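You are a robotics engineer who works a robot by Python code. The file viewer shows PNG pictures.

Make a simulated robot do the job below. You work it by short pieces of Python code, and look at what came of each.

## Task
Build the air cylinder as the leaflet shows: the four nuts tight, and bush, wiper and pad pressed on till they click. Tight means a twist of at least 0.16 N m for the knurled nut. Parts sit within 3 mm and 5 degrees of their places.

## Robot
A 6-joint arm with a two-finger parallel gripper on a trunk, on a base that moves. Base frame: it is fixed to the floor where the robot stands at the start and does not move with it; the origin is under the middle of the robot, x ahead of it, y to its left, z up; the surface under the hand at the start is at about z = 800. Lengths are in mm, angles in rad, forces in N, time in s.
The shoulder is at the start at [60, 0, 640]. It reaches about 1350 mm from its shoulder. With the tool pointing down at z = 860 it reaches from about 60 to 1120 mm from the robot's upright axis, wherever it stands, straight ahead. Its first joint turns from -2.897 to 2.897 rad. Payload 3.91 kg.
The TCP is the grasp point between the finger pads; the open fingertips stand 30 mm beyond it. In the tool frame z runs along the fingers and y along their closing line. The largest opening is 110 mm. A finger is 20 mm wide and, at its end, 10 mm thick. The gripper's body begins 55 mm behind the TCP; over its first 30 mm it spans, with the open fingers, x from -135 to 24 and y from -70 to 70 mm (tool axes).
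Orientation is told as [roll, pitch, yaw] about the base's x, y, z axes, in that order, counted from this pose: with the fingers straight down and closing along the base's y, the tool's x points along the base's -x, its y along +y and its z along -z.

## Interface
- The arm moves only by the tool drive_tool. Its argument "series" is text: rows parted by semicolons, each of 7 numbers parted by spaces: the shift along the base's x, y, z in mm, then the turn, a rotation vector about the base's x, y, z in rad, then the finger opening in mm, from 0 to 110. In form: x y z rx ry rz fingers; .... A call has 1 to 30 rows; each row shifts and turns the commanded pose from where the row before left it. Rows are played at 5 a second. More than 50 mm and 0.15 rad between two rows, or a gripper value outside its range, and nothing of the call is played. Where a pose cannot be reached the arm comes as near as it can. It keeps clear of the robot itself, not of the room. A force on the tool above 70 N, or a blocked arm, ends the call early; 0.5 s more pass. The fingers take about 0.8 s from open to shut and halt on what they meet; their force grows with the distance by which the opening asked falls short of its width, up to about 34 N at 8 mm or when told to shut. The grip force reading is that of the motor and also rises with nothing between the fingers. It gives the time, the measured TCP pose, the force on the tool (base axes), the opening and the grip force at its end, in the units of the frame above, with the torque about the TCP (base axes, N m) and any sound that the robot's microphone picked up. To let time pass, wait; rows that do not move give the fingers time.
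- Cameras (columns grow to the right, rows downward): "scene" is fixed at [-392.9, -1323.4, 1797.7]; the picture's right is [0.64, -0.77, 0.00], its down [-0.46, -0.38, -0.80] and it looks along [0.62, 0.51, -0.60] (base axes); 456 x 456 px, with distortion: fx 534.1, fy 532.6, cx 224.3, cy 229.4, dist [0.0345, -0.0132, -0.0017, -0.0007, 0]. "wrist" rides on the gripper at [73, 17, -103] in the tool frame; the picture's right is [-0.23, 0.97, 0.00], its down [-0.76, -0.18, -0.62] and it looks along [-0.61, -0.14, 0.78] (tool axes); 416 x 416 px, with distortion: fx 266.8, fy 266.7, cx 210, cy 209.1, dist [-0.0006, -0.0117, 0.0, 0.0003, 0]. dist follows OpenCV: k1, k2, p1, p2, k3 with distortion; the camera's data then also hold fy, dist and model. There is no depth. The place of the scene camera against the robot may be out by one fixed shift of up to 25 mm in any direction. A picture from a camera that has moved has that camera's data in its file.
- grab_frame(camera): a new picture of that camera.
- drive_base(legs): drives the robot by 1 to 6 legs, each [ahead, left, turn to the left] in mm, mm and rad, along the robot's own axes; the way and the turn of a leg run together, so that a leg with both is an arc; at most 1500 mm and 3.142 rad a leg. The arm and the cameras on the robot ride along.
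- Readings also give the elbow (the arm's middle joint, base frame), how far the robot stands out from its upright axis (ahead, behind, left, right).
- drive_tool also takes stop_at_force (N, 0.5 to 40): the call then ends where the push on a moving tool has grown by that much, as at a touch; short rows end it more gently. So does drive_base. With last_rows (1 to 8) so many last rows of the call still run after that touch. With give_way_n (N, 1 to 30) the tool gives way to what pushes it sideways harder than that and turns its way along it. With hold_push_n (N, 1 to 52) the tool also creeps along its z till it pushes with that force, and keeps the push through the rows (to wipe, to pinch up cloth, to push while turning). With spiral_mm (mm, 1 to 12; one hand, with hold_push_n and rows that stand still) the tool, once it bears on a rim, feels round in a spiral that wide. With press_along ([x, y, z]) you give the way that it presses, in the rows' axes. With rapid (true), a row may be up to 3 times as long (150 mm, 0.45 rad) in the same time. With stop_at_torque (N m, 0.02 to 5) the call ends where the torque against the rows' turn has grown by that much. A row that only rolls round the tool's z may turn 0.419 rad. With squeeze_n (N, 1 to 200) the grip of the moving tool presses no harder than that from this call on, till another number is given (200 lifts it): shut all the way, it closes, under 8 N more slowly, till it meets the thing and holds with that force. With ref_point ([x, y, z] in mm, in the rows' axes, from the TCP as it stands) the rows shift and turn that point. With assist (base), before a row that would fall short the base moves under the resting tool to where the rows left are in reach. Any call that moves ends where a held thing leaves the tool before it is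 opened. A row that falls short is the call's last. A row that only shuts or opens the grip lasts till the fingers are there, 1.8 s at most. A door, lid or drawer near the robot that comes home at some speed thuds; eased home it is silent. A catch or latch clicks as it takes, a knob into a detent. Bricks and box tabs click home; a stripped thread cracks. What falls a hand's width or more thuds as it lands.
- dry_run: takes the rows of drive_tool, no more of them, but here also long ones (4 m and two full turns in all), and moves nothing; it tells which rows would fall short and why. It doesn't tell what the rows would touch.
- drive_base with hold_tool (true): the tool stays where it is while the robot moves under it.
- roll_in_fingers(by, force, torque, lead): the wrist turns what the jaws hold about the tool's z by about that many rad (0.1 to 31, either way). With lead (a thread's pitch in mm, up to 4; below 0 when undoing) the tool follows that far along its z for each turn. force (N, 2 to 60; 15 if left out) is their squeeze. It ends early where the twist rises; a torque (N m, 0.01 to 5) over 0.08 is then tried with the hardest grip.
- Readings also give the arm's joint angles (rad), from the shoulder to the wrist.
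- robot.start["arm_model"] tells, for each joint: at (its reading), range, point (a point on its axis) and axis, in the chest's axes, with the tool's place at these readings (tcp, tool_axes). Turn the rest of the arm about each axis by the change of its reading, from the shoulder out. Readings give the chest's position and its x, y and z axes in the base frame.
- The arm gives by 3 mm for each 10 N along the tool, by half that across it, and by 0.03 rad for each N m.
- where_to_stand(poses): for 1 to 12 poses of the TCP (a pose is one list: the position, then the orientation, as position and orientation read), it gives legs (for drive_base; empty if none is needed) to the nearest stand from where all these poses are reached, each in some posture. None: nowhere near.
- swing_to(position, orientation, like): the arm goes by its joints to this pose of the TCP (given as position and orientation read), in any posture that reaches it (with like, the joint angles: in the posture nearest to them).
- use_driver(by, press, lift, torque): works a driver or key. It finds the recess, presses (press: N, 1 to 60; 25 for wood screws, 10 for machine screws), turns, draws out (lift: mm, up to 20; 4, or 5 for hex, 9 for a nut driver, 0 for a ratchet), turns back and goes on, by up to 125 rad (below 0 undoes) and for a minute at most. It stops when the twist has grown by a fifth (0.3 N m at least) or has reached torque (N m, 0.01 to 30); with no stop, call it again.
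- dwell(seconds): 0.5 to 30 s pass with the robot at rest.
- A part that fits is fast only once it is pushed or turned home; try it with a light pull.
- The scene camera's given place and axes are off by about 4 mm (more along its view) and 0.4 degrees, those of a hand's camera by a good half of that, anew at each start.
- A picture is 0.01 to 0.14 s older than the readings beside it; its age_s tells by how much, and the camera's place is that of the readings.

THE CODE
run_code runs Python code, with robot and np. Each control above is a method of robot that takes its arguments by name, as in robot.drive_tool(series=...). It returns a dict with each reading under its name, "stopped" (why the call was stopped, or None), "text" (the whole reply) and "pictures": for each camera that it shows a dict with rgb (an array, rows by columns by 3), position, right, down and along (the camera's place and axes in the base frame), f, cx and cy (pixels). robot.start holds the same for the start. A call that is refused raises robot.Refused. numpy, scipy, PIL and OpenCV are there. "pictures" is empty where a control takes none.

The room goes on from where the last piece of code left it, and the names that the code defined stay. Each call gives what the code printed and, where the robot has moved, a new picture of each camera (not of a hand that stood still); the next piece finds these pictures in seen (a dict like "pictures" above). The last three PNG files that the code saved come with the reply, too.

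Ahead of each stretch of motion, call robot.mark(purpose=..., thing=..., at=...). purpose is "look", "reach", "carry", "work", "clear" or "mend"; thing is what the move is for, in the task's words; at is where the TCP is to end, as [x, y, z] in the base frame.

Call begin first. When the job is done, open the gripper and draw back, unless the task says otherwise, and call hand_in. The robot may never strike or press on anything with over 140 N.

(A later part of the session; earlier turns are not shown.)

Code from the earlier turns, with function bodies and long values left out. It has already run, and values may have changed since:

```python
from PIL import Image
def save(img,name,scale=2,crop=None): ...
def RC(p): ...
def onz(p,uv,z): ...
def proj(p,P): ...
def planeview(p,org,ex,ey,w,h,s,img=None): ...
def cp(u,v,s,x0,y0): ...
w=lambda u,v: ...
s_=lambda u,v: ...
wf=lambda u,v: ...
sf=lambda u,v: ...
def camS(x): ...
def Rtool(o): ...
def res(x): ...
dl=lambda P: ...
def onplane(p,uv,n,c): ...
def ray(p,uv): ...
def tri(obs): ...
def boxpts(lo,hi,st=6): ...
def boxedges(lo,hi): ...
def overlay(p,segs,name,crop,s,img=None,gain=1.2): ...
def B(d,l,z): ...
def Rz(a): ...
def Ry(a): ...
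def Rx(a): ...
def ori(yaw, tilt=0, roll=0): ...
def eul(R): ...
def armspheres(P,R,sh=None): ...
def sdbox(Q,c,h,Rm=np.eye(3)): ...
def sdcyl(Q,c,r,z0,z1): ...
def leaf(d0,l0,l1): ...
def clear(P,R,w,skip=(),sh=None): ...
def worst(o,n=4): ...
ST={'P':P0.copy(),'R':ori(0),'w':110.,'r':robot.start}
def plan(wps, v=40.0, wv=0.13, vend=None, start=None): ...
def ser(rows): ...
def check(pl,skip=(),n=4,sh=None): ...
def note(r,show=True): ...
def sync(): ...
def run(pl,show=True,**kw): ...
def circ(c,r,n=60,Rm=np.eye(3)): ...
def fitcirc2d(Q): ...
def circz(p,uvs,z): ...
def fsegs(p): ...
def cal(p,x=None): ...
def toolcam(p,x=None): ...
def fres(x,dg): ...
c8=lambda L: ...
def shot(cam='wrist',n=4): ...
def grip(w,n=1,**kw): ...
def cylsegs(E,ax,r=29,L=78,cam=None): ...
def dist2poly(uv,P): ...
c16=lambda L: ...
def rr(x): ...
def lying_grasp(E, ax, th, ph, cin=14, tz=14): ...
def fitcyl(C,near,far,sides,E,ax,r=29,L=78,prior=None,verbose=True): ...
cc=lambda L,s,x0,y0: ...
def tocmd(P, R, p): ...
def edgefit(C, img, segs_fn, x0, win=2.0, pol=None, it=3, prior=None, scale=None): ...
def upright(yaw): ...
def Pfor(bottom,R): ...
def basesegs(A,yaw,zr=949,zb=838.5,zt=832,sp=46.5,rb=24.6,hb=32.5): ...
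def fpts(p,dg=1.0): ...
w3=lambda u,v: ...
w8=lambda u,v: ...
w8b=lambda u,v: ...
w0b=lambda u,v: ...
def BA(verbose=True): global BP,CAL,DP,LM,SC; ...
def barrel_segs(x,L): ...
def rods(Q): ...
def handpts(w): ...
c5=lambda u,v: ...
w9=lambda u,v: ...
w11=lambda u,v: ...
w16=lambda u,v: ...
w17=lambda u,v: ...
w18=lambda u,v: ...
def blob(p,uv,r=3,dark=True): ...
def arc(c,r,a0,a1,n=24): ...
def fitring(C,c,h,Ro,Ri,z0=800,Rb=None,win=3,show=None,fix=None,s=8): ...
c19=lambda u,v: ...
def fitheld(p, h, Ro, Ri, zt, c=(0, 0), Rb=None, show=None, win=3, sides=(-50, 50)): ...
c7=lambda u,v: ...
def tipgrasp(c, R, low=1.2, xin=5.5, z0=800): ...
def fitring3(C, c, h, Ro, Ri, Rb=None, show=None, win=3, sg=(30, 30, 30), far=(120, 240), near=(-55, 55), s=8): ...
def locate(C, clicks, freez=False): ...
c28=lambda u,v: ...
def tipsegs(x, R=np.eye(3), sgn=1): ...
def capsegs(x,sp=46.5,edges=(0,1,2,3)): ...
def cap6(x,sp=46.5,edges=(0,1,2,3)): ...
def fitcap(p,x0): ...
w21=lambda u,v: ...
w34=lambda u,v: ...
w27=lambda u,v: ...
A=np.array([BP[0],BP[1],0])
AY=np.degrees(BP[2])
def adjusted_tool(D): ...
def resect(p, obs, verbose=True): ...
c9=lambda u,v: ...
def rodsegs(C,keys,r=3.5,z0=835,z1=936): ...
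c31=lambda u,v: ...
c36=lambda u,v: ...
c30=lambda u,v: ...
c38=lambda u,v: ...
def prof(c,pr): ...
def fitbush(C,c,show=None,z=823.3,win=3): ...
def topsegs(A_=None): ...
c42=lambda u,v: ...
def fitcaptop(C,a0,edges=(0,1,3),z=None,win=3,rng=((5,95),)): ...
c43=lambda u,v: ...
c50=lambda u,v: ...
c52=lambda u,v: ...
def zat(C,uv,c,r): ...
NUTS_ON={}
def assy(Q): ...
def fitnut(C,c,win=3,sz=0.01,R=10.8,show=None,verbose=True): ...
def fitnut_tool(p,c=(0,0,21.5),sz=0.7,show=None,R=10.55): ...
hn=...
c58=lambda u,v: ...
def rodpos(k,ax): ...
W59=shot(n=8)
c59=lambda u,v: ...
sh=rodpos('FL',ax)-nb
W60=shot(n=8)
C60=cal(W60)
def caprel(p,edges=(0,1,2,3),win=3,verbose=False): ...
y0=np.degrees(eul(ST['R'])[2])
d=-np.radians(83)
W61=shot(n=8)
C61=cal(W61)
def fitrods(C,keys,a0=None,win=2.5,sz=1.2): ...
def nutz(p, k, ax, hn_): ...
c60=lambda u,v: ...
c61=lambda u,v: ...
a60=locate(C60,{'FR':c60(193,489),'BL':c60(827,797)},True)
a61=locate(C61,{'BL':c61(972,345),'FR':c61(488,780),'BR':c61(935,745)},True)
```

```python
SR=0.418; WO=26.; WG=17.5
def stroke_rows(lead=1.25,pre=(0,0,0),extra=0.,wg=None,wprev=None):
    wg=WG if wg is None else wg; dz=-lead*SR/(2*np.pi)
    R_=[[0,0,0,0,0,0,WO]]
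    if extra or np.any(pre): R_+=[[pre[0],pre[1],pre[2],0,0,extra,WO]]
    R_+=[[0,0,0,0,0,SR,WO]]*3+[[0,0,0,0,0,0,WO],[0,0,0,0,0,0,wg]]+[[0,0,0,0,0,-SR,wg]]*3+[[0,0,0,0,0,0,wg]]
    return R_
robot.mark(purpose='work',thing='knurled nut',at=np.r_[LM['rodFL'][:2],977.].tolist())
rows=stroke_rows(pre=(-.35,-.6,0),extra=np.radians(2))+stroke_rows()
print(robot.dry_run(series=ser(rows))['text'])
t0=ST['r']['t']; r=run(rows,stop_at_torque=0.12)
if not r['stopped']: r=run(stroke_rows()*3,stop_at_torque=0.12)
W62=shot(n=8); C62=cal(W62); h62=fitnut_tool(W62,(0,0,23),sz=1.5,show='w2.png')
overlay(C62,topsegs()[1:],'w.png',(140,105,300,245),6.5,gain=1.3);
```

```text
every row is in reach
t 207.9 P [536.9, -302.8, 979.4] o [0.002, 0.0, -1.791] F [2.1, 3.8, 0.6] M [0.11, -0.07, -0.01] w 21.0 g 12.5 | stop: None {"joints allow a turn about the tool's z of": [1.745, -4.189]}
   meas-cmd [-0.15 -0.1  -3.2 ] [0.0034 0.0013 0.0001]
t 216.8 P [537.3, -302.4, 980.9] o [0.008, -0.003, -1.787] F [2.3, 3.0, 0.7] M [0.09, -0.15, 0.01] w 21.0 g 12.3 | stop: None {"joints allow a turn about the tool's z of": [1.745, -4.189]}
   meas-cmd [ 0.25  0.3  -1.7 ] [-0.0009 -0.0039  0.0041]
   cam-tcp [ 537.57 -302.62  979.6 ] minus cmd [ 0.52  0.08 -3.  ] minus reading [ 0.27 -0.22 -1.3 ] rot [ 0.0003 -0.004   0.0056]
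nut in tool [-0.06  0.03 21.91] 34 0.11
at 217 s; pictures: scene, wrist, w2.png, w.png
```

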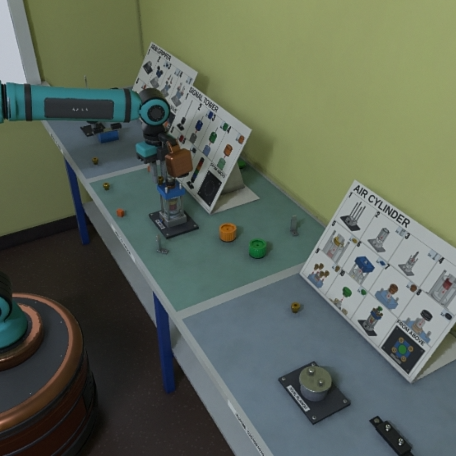

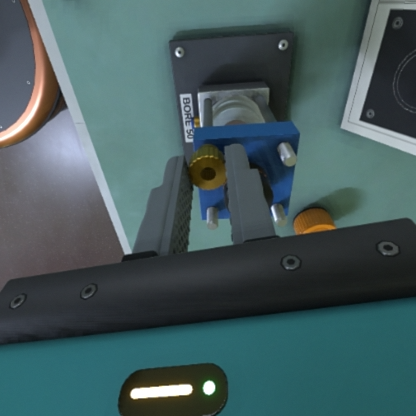

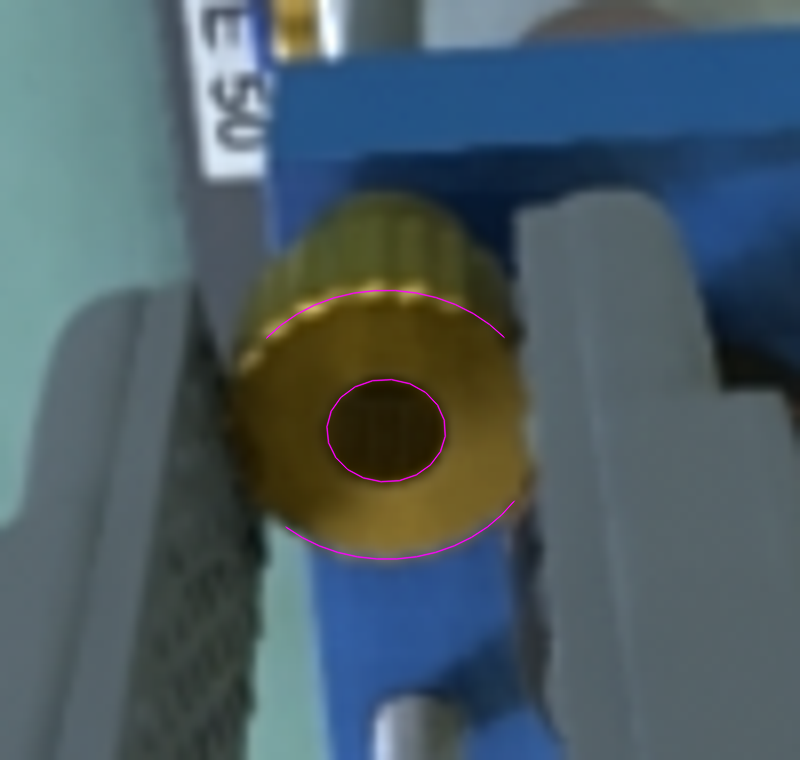

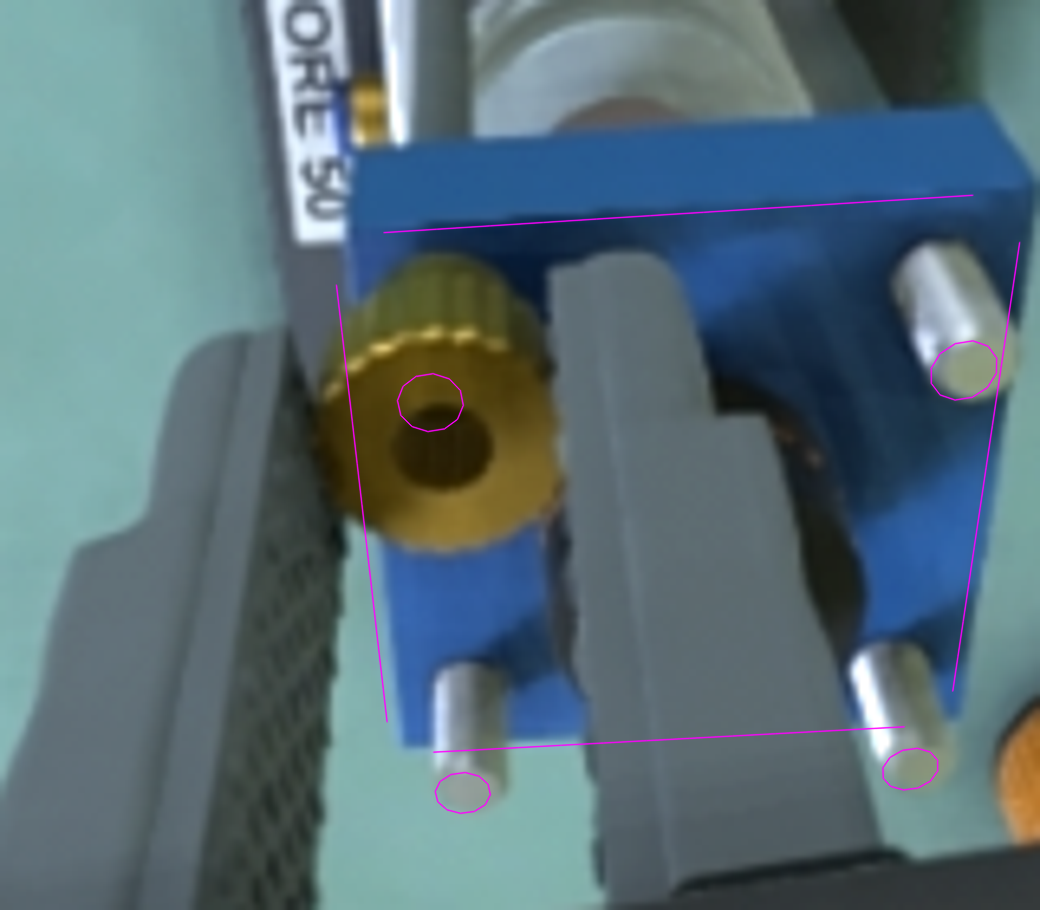

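```python
import inspect
W63=shot(); C63=cal(W63)
save(W63['rgb'],'/tmp/w63.png',2)
save(W63['rgb'],'/tmp/w63c.png',6.5,(140,105,310,245))
S63=shot('scene'); save(S63['rgb'],'/tmp/s63.png',2)
```

```text
cam-tcp [ 537.57 -302.62  979.6 ] minus cmd [ 0.52  0.08 -3.  ] minus reading [ 0.27 -0.22 -1.3 ] rot [ 0.0003 -0.004   0.0056]
at 217 s; pictures: w63.png, w63c.png, s63.png
```

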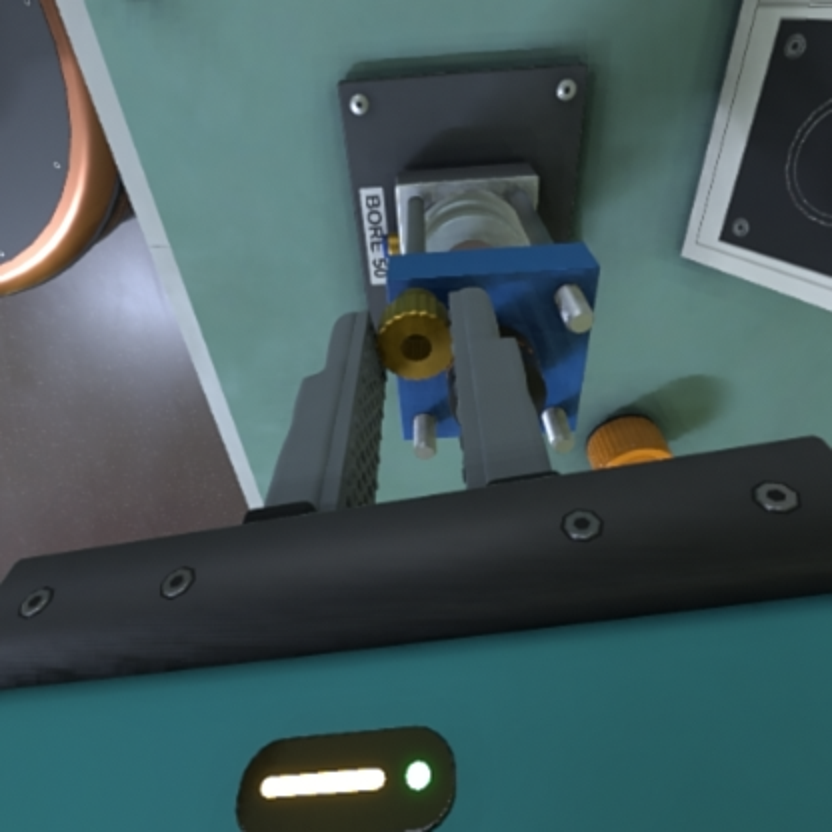

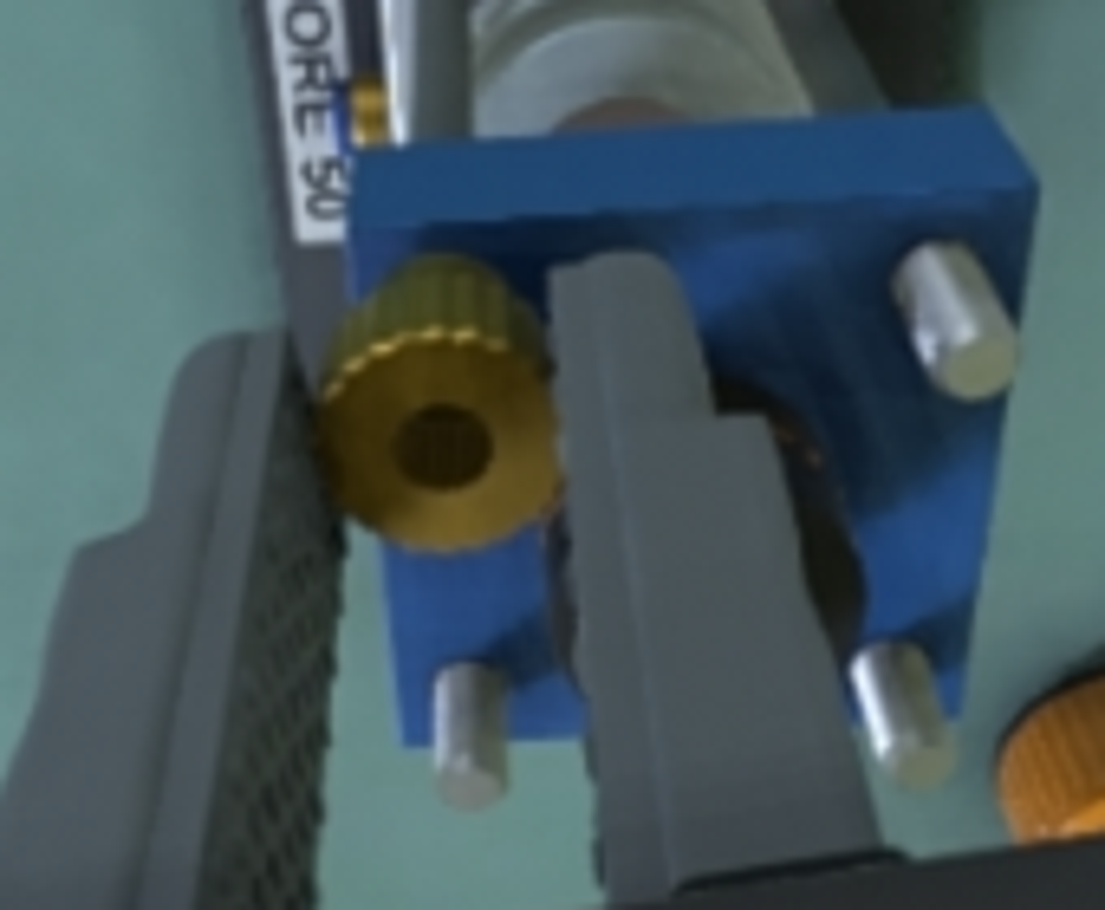

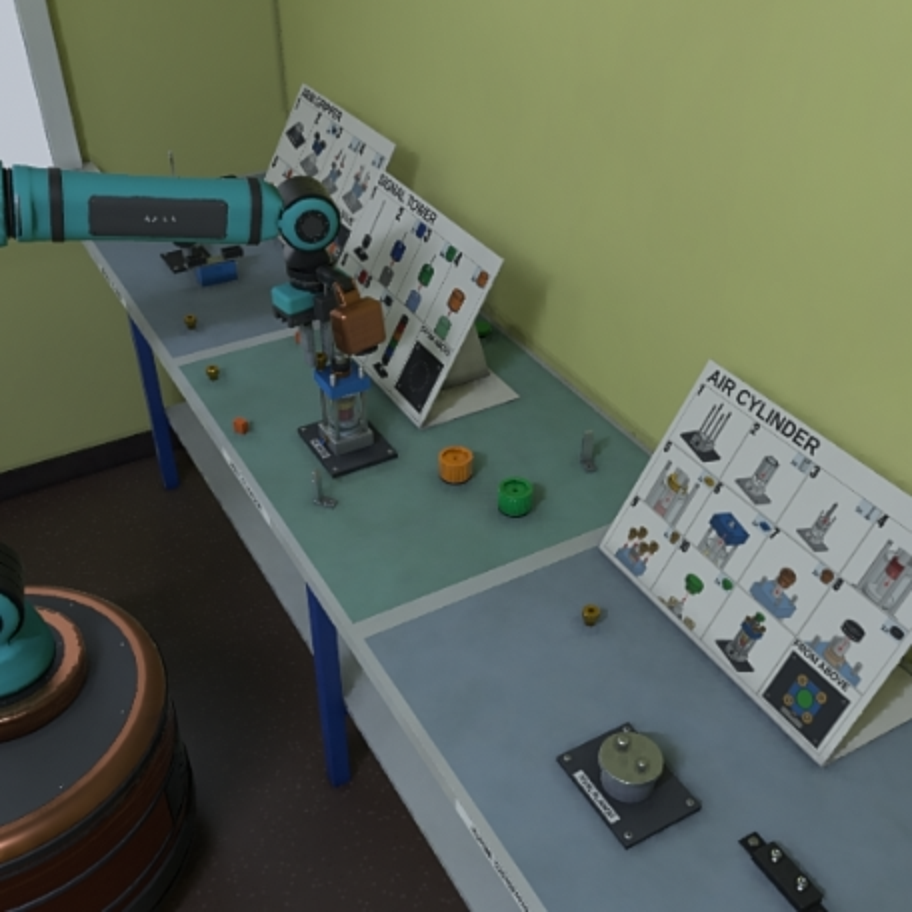

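```python
ax=locate(C63,{'BL':cp(972,370,6.5,140,105),'FR':cp(468,790,6.5,140,105),'BR':cp(918,762,6.5,140,105)},True)
h=fitnut_tool(W63,show='/tmp/n.png')
print(nutz(W63,'FL',ax,h))
ax0=locate(C63,{'BL':cp(972,370,6.5,140,105),'FR':cp(468,790,6.5,140,105),'BR':cp(918,762,6.5,140,105)},False)
print(nutz(W63,'FL',ax0,h))
print(WO,WG,SR)
```

```text
axis [ 550.42 -333.16   -0.53] off [ 0.71 -0.3 ] res [-0.1 -0.4  0.3 -0.1 -0.2  0.6]
nut in tool [ 0.22  0.06 21.48] 34 0.08
(np.float64(957.4763489891299), np.float64(0.34087047468058845))
axis [ 550.45 -332.76   -0.  ] off [0.75 0.1 ] res [-0.  -0.5  0.1  0.  -0.1  0.7]
(np.float64(957.5624461311388), np.float64(0.4776761084699966))
26.0 17.5 0.418
at 217 s; pictures: n.png
```

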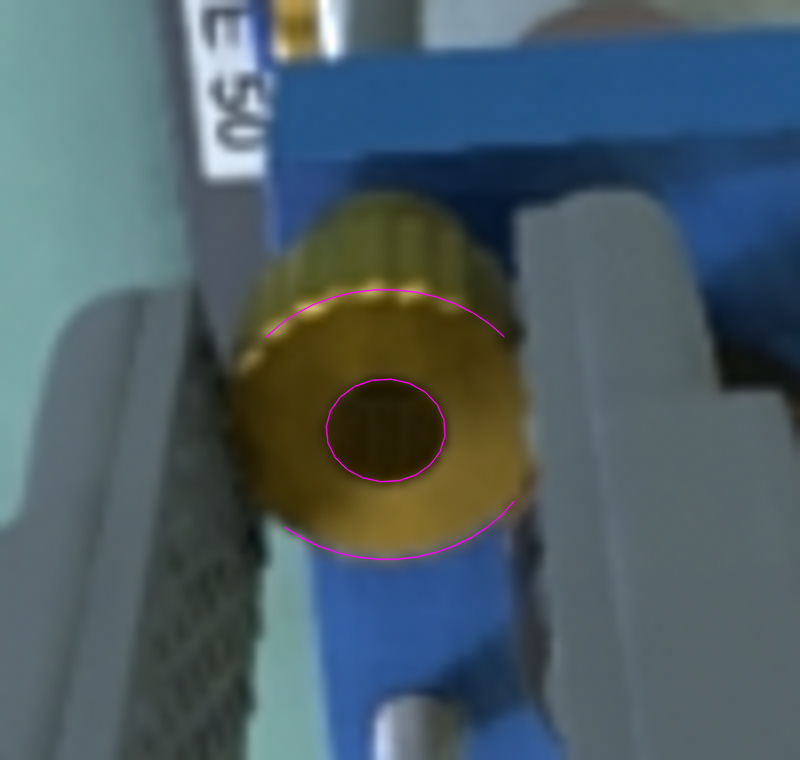

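```python
def strokes(n,dz=-0.25,dxy=(0,0),wg=None):
    wg=WG if wg is None else wg; R_=[]
    for i in range(n):
        d=dxy if i==0 else (0,0)
        R_+=[[d[0],d[1],dz,0,0,0,WO]]+[[0,0,0,0,0,SR,WO]]*3+[[0,0,0,0,0,0,WO],[0,0,0,0,0,0,wg]]+[[0,0,0,0,0,-SR,wg]]*3+[[0,0,0,0,0,0,wg]]
    return R_
robot.mark(purpose='work',thing='knurled nut 1',at=[537,-302.5,978])
for i in range(3):
    r=run(strokes(3,dz=-0.3,dxy=(0.2,0.25) if i==0 else (0,0)),stop_at_torque=0.12)
    if r['stopped']: break
W64=shot(); C64=cal(W64); save(W64['rgb'],'/tmp/w64c.png',6.5,(140,105,310,245))
h=fitnut_tool(W64); print(r['text'])
```

```text
t 225.1 P [536.8, -303.3, 977.9] o [0.003, -0.002, -1.789] F [3.3, 2.8, 0.6] M [0.06, -0.03, 0.02] w 21.0 g 12.9 | stop: None {"joints allow a turn about the tool's z of": [1.745, -4.189]}
   meas-cmd [-0.45 -0.85 -3.8 ] [0.0012 0.0008 0.0021]
t 234.0 P [536.6, -301.1, 977.5] o [0.008, 0.003, -1.787] F [5.3, 5.2, 0.0] M [0.08, -0.05, 0.02] w 20.9 g 12.1 | stop: None {"joints allow a turn about the tool's z of": [1.745, -4.189]}
   meas-cmd [-0.65  1.35 -3.3 ] [ 0.005  -0.0052  0.0041]
t 244.1 P [536.7, -301.4, 977.3] o [0.007, -0.001, -1.789] F [-0.2, 3.3, -1.4] M [0.07, -0.14, 0.03] w 20.9 g 12.2 | stop: None {"joints allow a turn about the tool's z of": [1.745, -4.189]}
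   meas-cmd [-0.55  1.05 -2.6 ] [ 0.0013 -0.0034  0.0021]
   cam-tcp [ 536.23 -303.23  976.22] minus cmd [-1.02 -0.78 -3.68] minus reading [-0.47 -1.83 -1.08] rot [ 0.0038 -0.0021  0.0019]
nut in tool [-0.09  0.05 21.04] 35 0.17
t: 244.1
position: [536.7, -301.4, 977.3]
orientation: [0.007, -0.001, -1.789]
force: [-0.2, 3.3, -1.4]
moment: [0.07, -0.14, 0.03]
gripper_width: 20.9
grasp_force: 12.2
joint angles: [0.567, -0.054, 0.0, 1.801, 0.003, 1.388, 1.22]
elbow: [71.7, -5.6, 1234.7]
joints allow a turn about the tool's z of: [1.745, -4.189]
robot x, y, heading: [-3.1, 0.1, -0.001]
stands out: [597.0, 305.0, 305.0, 444.0]
chest position: [61.9, -0.1, 638.9]
chest axes: [[1.0, 0.0, -0.0026], [0.0, 1.0, 0.0008], [0.0026, -0.0008, 1.0]]
at 244 s; pictures: scene, wrist, w64c.png
```

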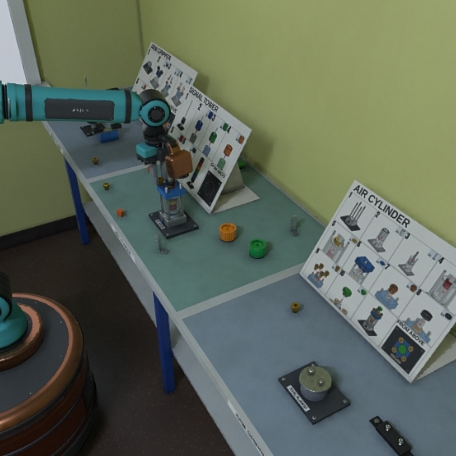

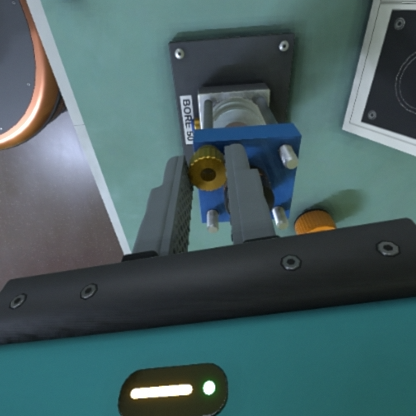

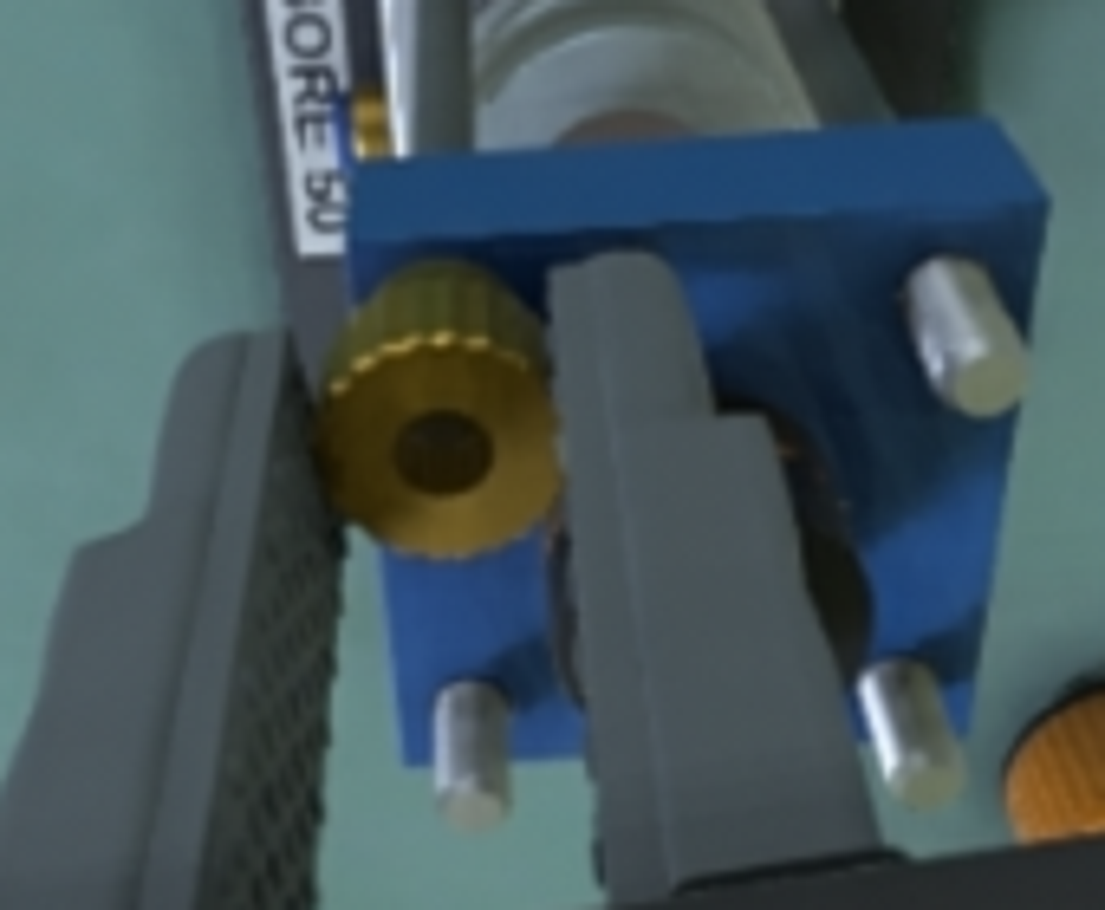

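```python
cl={'BL':cp(991,388,6.5,140,105),'FR':cp(471,811,6.5,140,105),'BR':cp(929,785,6.5,140,105)}
for fz in (True,False):
    ax=locate(C64,cl,fz); print(nutz(W64,'FL',ax,h))
```

```text
axis [ 549.42 -333.36    0.  ] off [-0.28 -0.5 ] res [-0.7 -0.6  0.6  0.2  0.2  0.5]
(np.float64(955.2742995450479), np.float64(0.1792722848900964))
axis [ 549.42 -333.36    0.  ] off [-0.28 -0.51] res [-0.7 -0.6  0.6  0.2  0.2  0.5]
(np.float64(955.2737480026053), np.float64(0.1784354984259275))
at 244 s; pictures: none, as the robot has not moved
```

```python
robot.mark(purpose='work',thing='knurled nut 1',at=[537,-302.5,975.5])
for i in range(3):
    r=run(strokes(3,dz=-0.15,dxy=(0.1,0.3) if i==0 else (0,0)),stop_at_torque=0.10)
    if r['stopped'] or abs(r['moment'][2])>0.08: break
W65=shot(); C65=cal(W65); save(W65['rgb'],'/tmp/w65c.png',6.5,(140,105,310,245))
h=fitnut_tool(W65); print(r['text'])
```

```text
t 253.4 P [536.7, -300.6, 977.2] o [0.01, 0.0, -1.792] F [3.0, 3.3, -0.9] M [0.03, -0.04, -0.01] w 20.9 g 12.6 | stop: None {"joints allow a turn about the tool's z of": [1.745, -4.189]}
   meas-cmd [-0.65  1.55 -2.25] [ 0.0016 -0.0065 -0.0009]
t 261.7 P [536.6, -303.2, 976.7] o [0.004, 0.002, -1.238] F [0.8, 0.6, 0.8] M [0.0, 0.14, -0.01] w 21.1 g 14.1 | stop: stopped in row 30: the torque grew by the amount asked; the commanded pose is now the measured one {"joints allow a turn about the tool's z of": [2.269, -3.491], 'stopped in row 30': 'the torque grew by the amount asked; the commanded pose is now the measured one'}
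   meas-cmd [0. 0. 0.] [0. 0. 0.]
   cam-tcp [ 536.83 -305.15  976.52] minus cmd [ 0.23 -1.95 -0.18] minus reading [ 0.23 -1.95 -0.18] rot [0.0007 0.0017 0.0076]
nut in tool [ 1.2   0.19 21.15] 33 0.14
t: 261.7
position: [536.6, -303.2, 976.7]
orientation: [0.004, 0.002, -1.238]
force: [0.8, 0.6, 0.8]
moment: [0.0, 0.14, -0.01]
gripper_width: 21.1
grasp_force: 14.1
joint angles: [0.569, -0.052, 0.0, 1.799, 0.003, 1.391, 0.668]
elbow: [74.8, -6.9, 1233.7]
joints allow a turn about the tool's z of: [2.269, -3.491]
robot x, y, heading: [-3.1, 0.0, -0.001]
stands out: [614.0, 305.0, 305.0, 445.0]
chest position: [61.9, -0.4, 638.9]
chest axes: [[1.0, -0.0002, -0.0027], [0.0002, 1.0, 0.0011], [0.0027, -0.0011, 1.0]]
stopped in row 30: the torque grew by the amount asked; the commanded pose is now the measured one
at 262 s; pictures: scene, wrist, w65c.png
```

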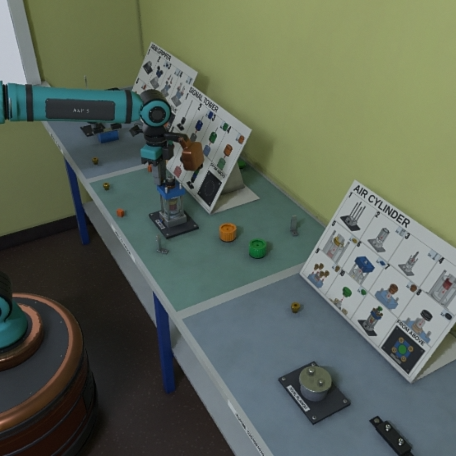

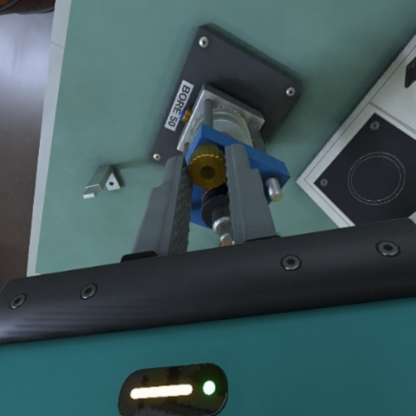

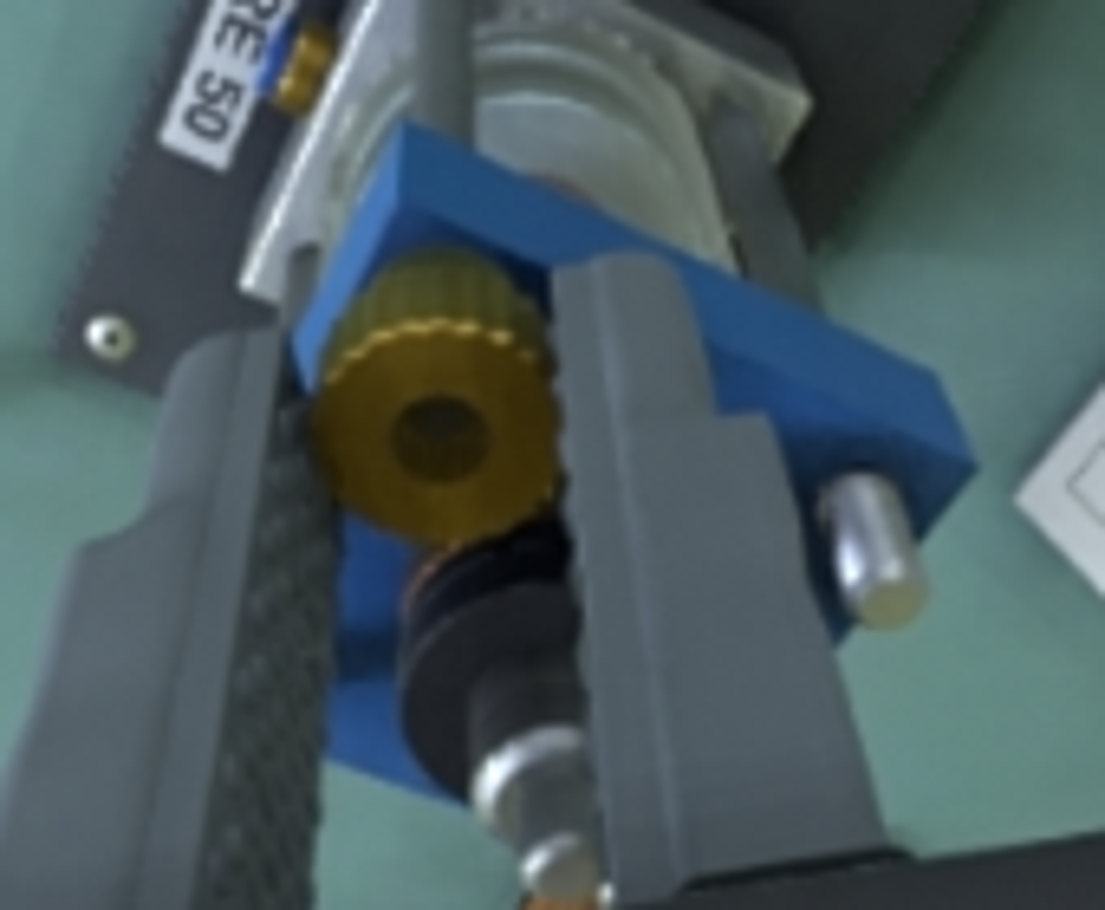

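```python
robot.mark(purpose='work',thing='knurled nut 1',at=[537,-302.5,976])
r=run([[0,0,0,0,0,0,12]]+[[0,0,0,0,0,-0.054,12]]*10,stop_at_torque=0.22)
print(r['text'])
```

```text
t 263.4 P [536.0, -303.9, 976.7] o [0.009, -0.001, -1.279] F [-1.2, 0.7, 1.3] M [-0.03, 0.0, -0.06] w 20.4 g 31.8 | stop: stopped in row 4: the torque grew by the amount asked; the commanded pose is now the measured one {"joints allow a turn about the tool's z of": [2.269, -3.665], 'stopped in row 4': 'the torque grew by the amount asked; the commanded pose is now the measured one'}
   meas-cmd [0. 0. 0.] [0. 0. 0.]
t: 263.4
position: [536.0, -303.9, 976.7]
orientation: [0.009, -0.001, -1.279]
force: [-1.2, 0.7, 1.3]
moment: [-0.03, 0.0, -0.06]
gripper_width: 20.4
grasp_force: 31.8
joint angles: [0.569, -0.054, 0.0, 1.803, 0.005, 1.384, 0.71]
elbow: [70.0, -5.3, 1232.9]
joints allow a turn about the tool's z of: [2.269, -3.665]
robot x, y, heading: [-3.1, 0.1, -0.001]
stands out: [608.0, 305.0, 305.0, 445.0]
chest position: [61.7, -0.1, 638.9]
chest axes: [[1.0, 0.0001, -0.0023], [-0.0001, 1.0, 0.0009], [0.0023, -0.0009, 1.0]]
stopped in row 4: the torque grew by the amount asked; the commanded pose is now the measured one
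at 263 s; pictures: scene, wrist
```

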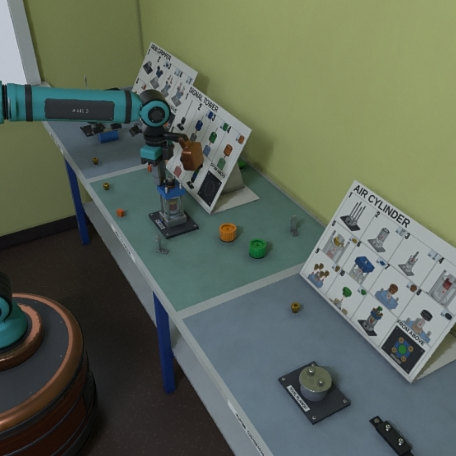

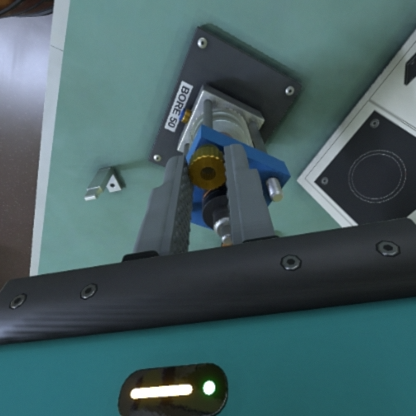

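```python
robot.mark(purpose='work',thing='knurled nut 1',at=[537,-302.5,976])
r=run([[0,0,0,0,0,-0.008,12]]*2+[[0,0,0,0,0,0,12]]*3)
print(r['text'])
```

```text
t 264.4 P [536.0, -303.9, 976.7] o [0.009, -0.003, -1.289] F [-2.4, 0.0, 0.5] M [-0.05, -0.04, 0.1] w 20.4 g 31.5 | stop: None {'mean force': [-2.03, 1.06, 1.06], "joints allow a turn about the tool's z of": [2.269, -3.665]}
   meas-cmd [0. 0. 0.] [-0.0019 -0.0006  0.006 ]
t: 264.4
position: [536.0, -303.9, 976.7]
orientation: [0.009, -0.003, -1.289]
force: [-2.4, 0.0, 0.5]
mean force: [-2.03, 1.06, 1.06]
moment: [-0.05, -0.04, 0.1]
gripper_width: 20.4
grasp_force: 31.5
joint angles: [0.569, -0.054, 0.0, 1.803, 0.007, 1.386, 0.717]
elbow: [72.4, -9.0, 1237.0]
joints allow a turn about the tool's z of: [2.269, -3.665]
robot x, y, heading: [-3.1, 0.1, -0.001]
stands out: [607.0, 305.0, 305.0, 445.0]
chest position: [61.6, -0.2, 638.9]
chest axes: [[1.0, 0.0, -0.0022], [0.0, 1.0, 0.0009], [0.0022, -0.0009, 1.0]]
at 264 s; pictures: scene, wrist
```

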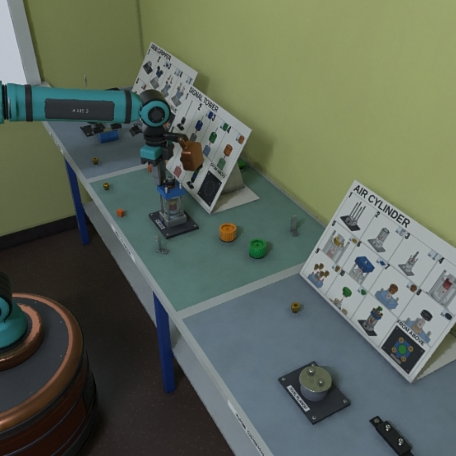

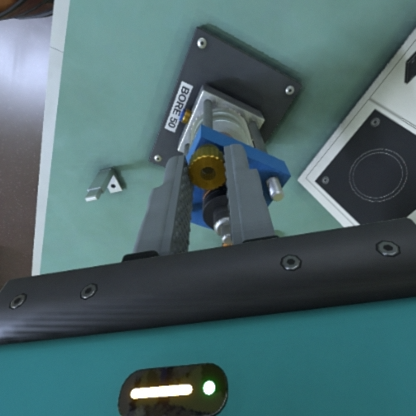

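```python
r=run([[0,0,0,0,0,-0.007,12]]*2+[[0,0,0,0,0,0,12]]*2)
g=robot.grab_frame(camera='wrist'); print([k for k in g]); 
print([robot.grab_frame(camera='wrist').get('moment') for i in range(6)])
```

```text
t 265.3 P [536.0, -303.9, 976.7] o [0.008, -0.001, -1.303] F [-2.1, 0.1, 1.2] M [0.01, 0.0, 0.16] w 20.4 g 31.6 | stop: None {'mean force': [-2.26, 0.37, 1.69], "joints allow a turn about the tool's z of": [2.269, -3.665]}
   meas-cmd [0. 0. 0.] [-0.0003  0.001   0.006 ]
['stopped', 'text', 'taken', 'pictures']
[None, None, None, None, None, None]
at 265 s; pictures: scene, wrist
```

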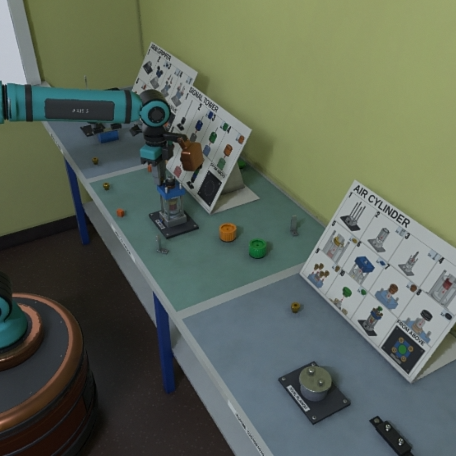

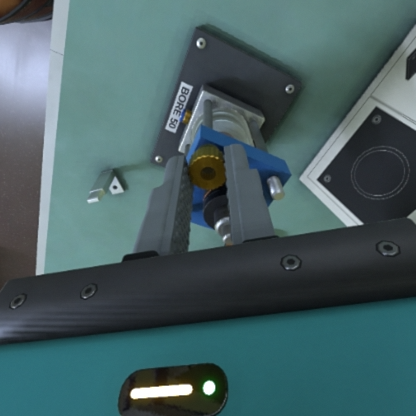

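```python
r=run([[0,0,0,0,0,-0.011,12]]*2+[[0,0,0,0,0,0,12]]*2)
```

```text
t 266.2 P [536.0, -304.0, 976.7] o [0.009, 0.0, -1.321] F [-2.9, -0.1, 0.8] M [-0.1, -0.05, 0.2] w 20.4 g 31.6 | stop: None {'mean force': [-2.36, 0.59, 0.9], "joints allow a turn about the tool's z of": [2.094, -3.665]}
   meas-cmd [ 0.  -0.1  0. ] [0.001  0.0002 0.01  ]
at 266 s; pictures: scene, wrist
```

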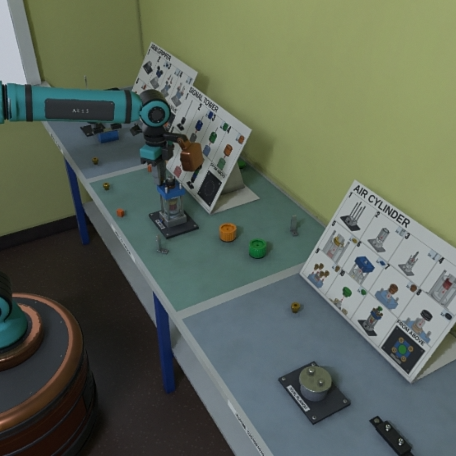

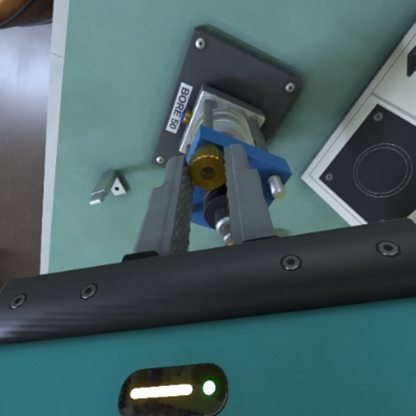

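```python
Wa=shot(n=6)
r=run([[0,0,0,0,0,-0.015,12]]*2+[[0,0,0,0,0,0,12]]*2)
Wb=shot(n=6)
im=np.hstack([np.array(Image.fromarray(np.clip(p['rgb']*1.5,0,255).astype(np.uint8)).crop((180,138,236,196)).resize((672,696),Image.BICUBIC)) for p in (Wa,Wb)])
Image.fromarray(im).save('/tmp/cmp.png')
def rimprof(p,h,R=10.3):
    T=toolcam(p); a=np.radians(np.arange(-60,60,0.25)); P=np.c_[h[0]+R*np.cos(a),h[1]+R*np.sin(a),np.full(len(a),h[2])]
    uv=proj(T,P); from scipy.ndimage import map_coordinates
    return map_coordinates(p['rgb'].astype(float).sum(2),[uv[:,1],uv[:,0]],order=3)
ha=fitnut_tool(Wa); hb=fitnut_tool(Wb)
pa,pb=rimprof(Wa,ha,10.6),rimprof(Wb,hb,10.6)
from scipy.ndimage import gaussian_filter1d as gf
pa-=gf(pa,40); pb-=gf(pb,40)
cc=[np.dot(pa[40:-40],np.roll(pb,-s)[40:-40]) for s in range(-25,26)]; print('shift deg',(np.argmax(cc)-25)*.25)
```

```text
cam-tcp [ 536.07 -303.96  976.18] minus cmd [ 0.07 -0.06 -0.52] minus reading [ 0.07  0.04 -0.52] rot [0.0019 0.0031 0.0096]
t 267.1 P [536.0, -304.0, 976.6] o [0.005, 0.002, -1.351] F [-0.9, 1.1, 0.9] M [-0.01, -0.05, 0.18] w 20.4 g 31.3 | stop: None {'mean force': [-1.74, 0.95, 1.05], "joints allow a turn about the tool's z of": [2.094, -3.665]}
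   meas-cmd [ 0.  -0.1 -0.1] [0.0021 0.0045 0.01  ]
   cam-tcp [ 537.47 -303.77  975.64] minus cmd [ 1.47  0.13 -1.06] minus reading [ 1.47  0.23 -0.96] rot [0.0012 0.0027 0.0109]
nut in tool [ 0.4   0.22 21.46] 34 0.11
nut in tool [ 0.49  0.23 21.38] 33 0.12
shift deg -0.25
at 267 s; pictures: scene, wrist, cmp.png
```

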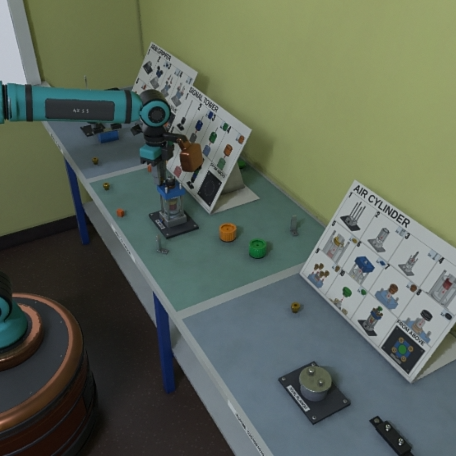

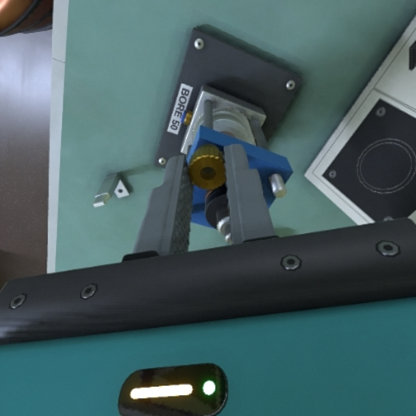

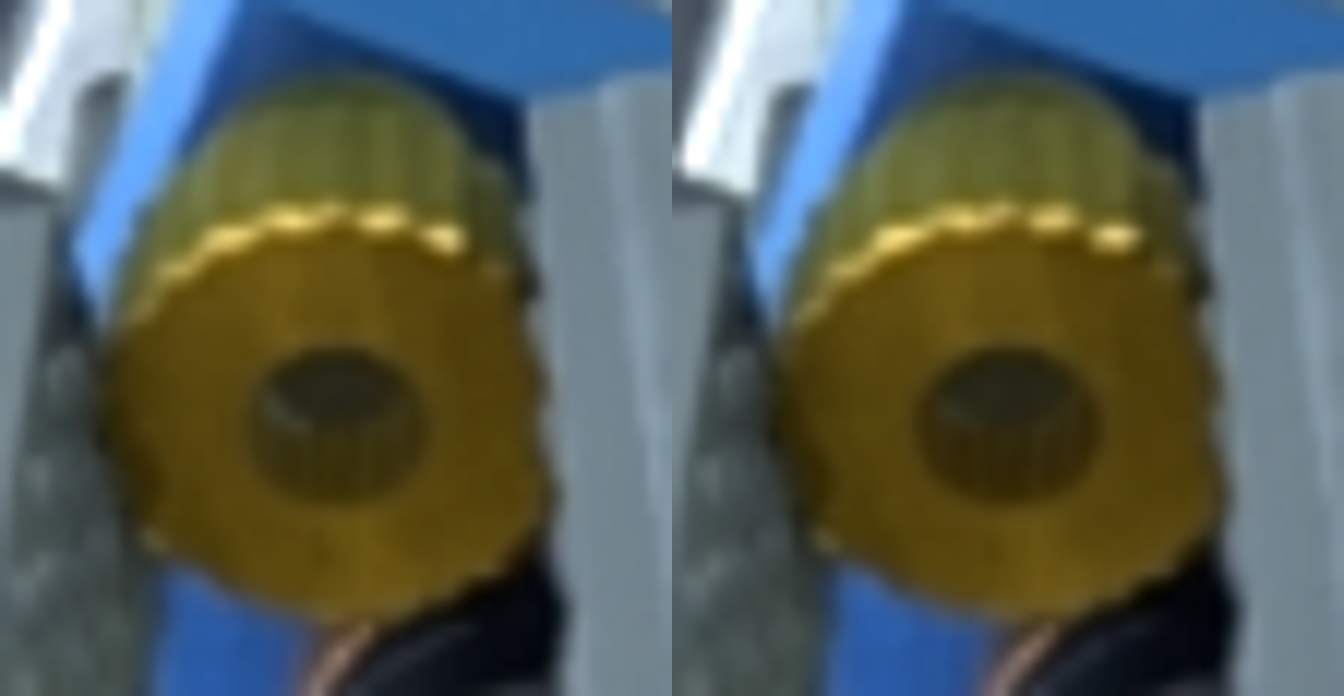

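```python
r=run([[0,0,0,0,0,-0.03,12]]*3+[[0,0,0,0,0,0,12]]*2)
print(r['text'])
Wc=shot(n=6); hc=fitnut_tool(Wc); pc=rimprof(Wc,hc,10.6); pc-=gf(pc,40)
cc=[np.dot(pb[40:-40],np.roll(pc,-s)[40:-40]) for s in range(-25,26)]; print('shift deg',(np.argmax(cc)-25)*.25)
```

```text
t 268.2 P [536.1, -304.1, 976.6] o [0.005, -0.005, -1.435] F [-1.7, -0.3, 0.8] M [-0.01, 0.04, 0.3] w 20.4 g 32.8 | stop: None {'mean force': [-1.63, -0.17, 0.68], "joints allow a turn about the tool's z of": [2.094, -3.84]}
   meas-cmd [ 0.1 -0.2 -0.1] [-0.0045  0.0035  0.016 ]
t: 268.2
position: [536.1, -304.1, 976.6]
orientation: [0.005, -0.005, -1.435]
force: [-1.7, -0.3, 0.8]
mean force: [-1.63, -0.17, 0.68]
moment: [-0.01, 0.04, 0.3]
gripper_width: 20.4
grasp_force: 32.8
joint angles: [0.567, -0.054, 0.0, 1.801, 0.0, 1.386, 0.869]
elbow: [72.4, -9.0, 1237.0]
joints allow a turn about the tool's z of: [2.094, -3.84]
robot x, y, heading: [-3.1, 0.1, -0.001]
stands out: [598.0, 305.0, 305.0, 444.0]
chest position: [61.7, -0.2, 638.9]
chest axes: [[1.0, 0.0, -0.0023], [0.0, 1.0, 0.001], [0.0023, -0.001, 1.0]]
   cam-tcp [ 535.64 -303.26  975.63] minus cmd [-0.36  0.64 -1.07] minus reading [-0.46  0.84 -0.97] rot [-0.0022  0.0062  0.0158]
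nut in tool [ 0.61  0.21 21.53] 33 0.18
shift deg -1.25
at 268 s; pictures: scene, wrist
```

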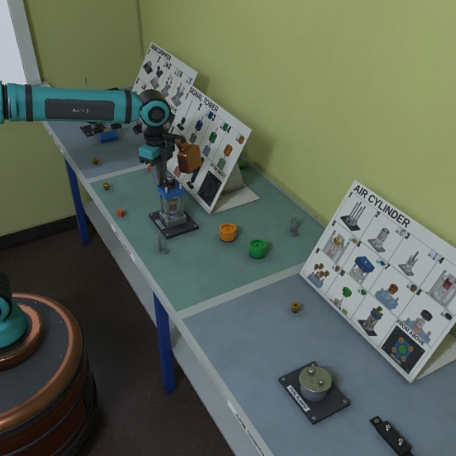

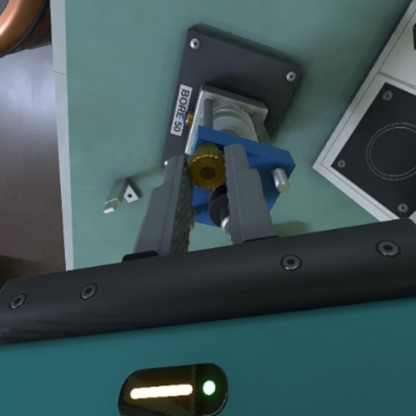

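```python
NUTS_ON['FL']=953.9
nA=np.array([547.5,-21,820.7]); RS=ori(AY-45+47)
P0=ST['P'].copy()
pl=plan([(P0+[0,0,22],None,30),(P0+[0,12,42],None,34),(np.array([545,-150,985.]),ori(-40),38),(np.r_[nA[:2],886],RS,38)],v=[22,30,45,40],start=(ST['P'],ST['R'],28))
check(pl)
robot.mark(purpose='clear',thing='knurled nut 1',at=(P0+[0,12,42]).round(1).tolist())
grip(28)
robot.mark(purpose='reach',thing='knurled nut 2',at=[547.5,-21,886])
r=run(pl)
W66=shot(); C66=cal(W66); x=fitnut(C66,nA,show='/tmp/n.png')
```

```text
13 rows; clear [('assy/fing', 4.7), ('table/fing', 56.0), ('assy/body', 68.6), ('assy/box', 82.7)]
t 268.9 P [536.3, -304.3, 976.3] o [0.01, 0.001, -1.445] F [0.3, 0.1, 0.4] M [0.02, -0.02, 0.01] w 28.3 g 0.1 | stop: None {'mean force': [-0.28, 0.23, 0.5], "joints allow a turn about the tool's z of": [2.094, -3.84]}
   meas-cmd [ 0.3 -0.4 -0.4] [ 0.0021 -0.0007  0.006 ]
t 272.1 P [548.3, -18.8, 886.5] o [0.001, -0.004, -0.331] F [0.2, 0.1, -0.2] M [0.04, -0.01, 0.0] w 37.3 g 0.1 | stop: None {"joints allow a turn about the tool's z of": [2.618, -3.316]}
   meas-cmd [0.8 2.2 0.5] [-0.0004 -0.0041  0.007 ]
   cam-tcp [547.85 -18.77 885.22] minus cmd [ 0.35  2.23 -0.78] minus reading [-0.45  0.03 -1.28] rot [ 0.0005 -0.0006  0.0055]
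nut [546.77 -20.34 820.7   10.5    4.15] 39 0.08
at 272 s; pictures: scene, wrist, n.png
```

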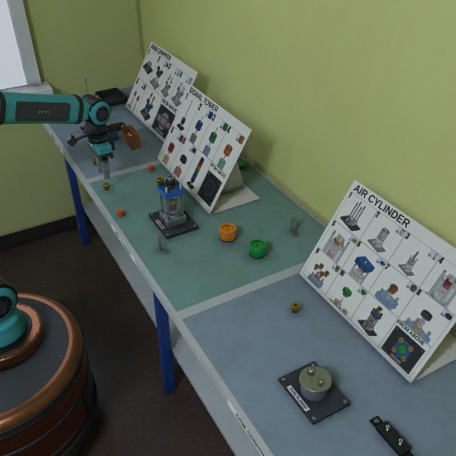

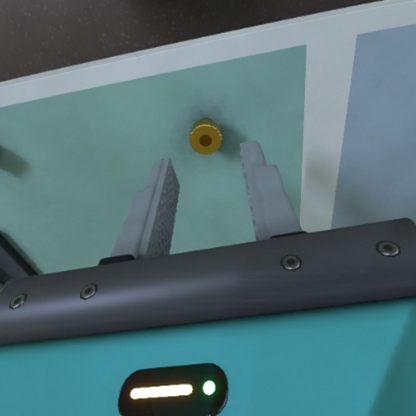

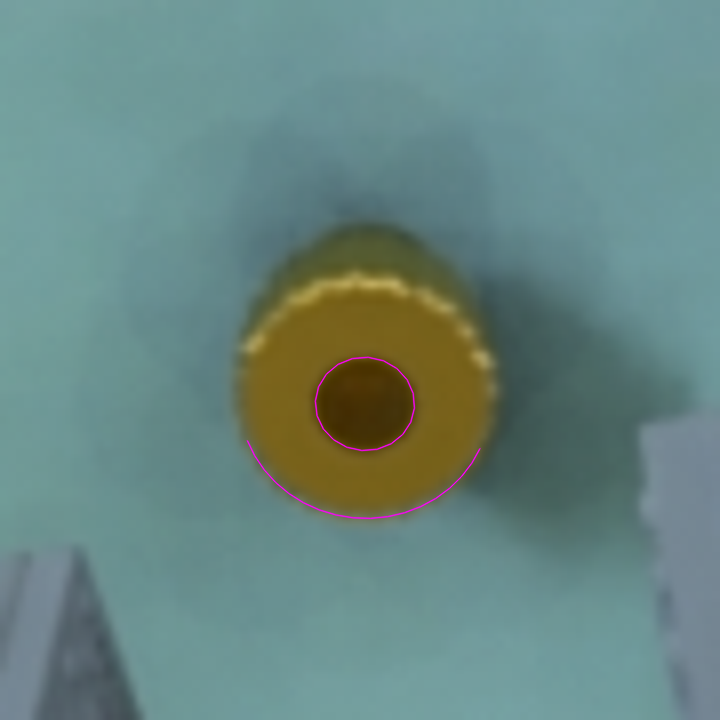

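```python
G=np.array([x[0]-0.3,x[1]-1.2,843.0])
robot.mark(purpose='reach',thing='knurled nut 2',at=G.round(1).tolist())
r=run(plan([(G,None,30)],v=18))
r=grip(0)
W67=shot(); h67=fitnut_tool(W67,(0,0,22.4),show='/tmp/n.png')
```

```text
t 274.1 P [547.3, -21.2, 842.8] o [-0.002, 0.001, -0.334] F [0.3, -0.1, 0.2] M [-0.01, 0.03, -0.01] w 29.4 g 0.1 | stop: None {"joints allow a turn about the tool's z of": [2.618, -3.316]}
   meas-cmd [ 0.83  0.34 -0.2 ] [-0.0016  0.0016  0.004 ]
t 274.6 P [546.8, -21.1, 842.5] o [-0.002, 0.003, -0.334] F [-0.4, 0.2, 0.0] M [0.02, 0.04, -0.04] w 20.7 g 34.0 | stop: None {'mean force': [-0.08, -0.16, -0.16], "joints allow a turn about the tool's z of": [2.618, -3.316]}
   meas-cmd [ 0.33  0.44 -0.5 ] [-0.0009  0.0035  0.004 ]
   cam-tcp [546.56 -21.13 842.14] minus cmd [ 0.09  0.41 -0.86] minus reading [-0.24 -0.03 -0.36] rot [-0.0017  0.002   0.0051]
nut in tool [ 0.07 -0.06 21.88] 34 0.1
at 275 s; pictures: scene, wrist, n.png
```

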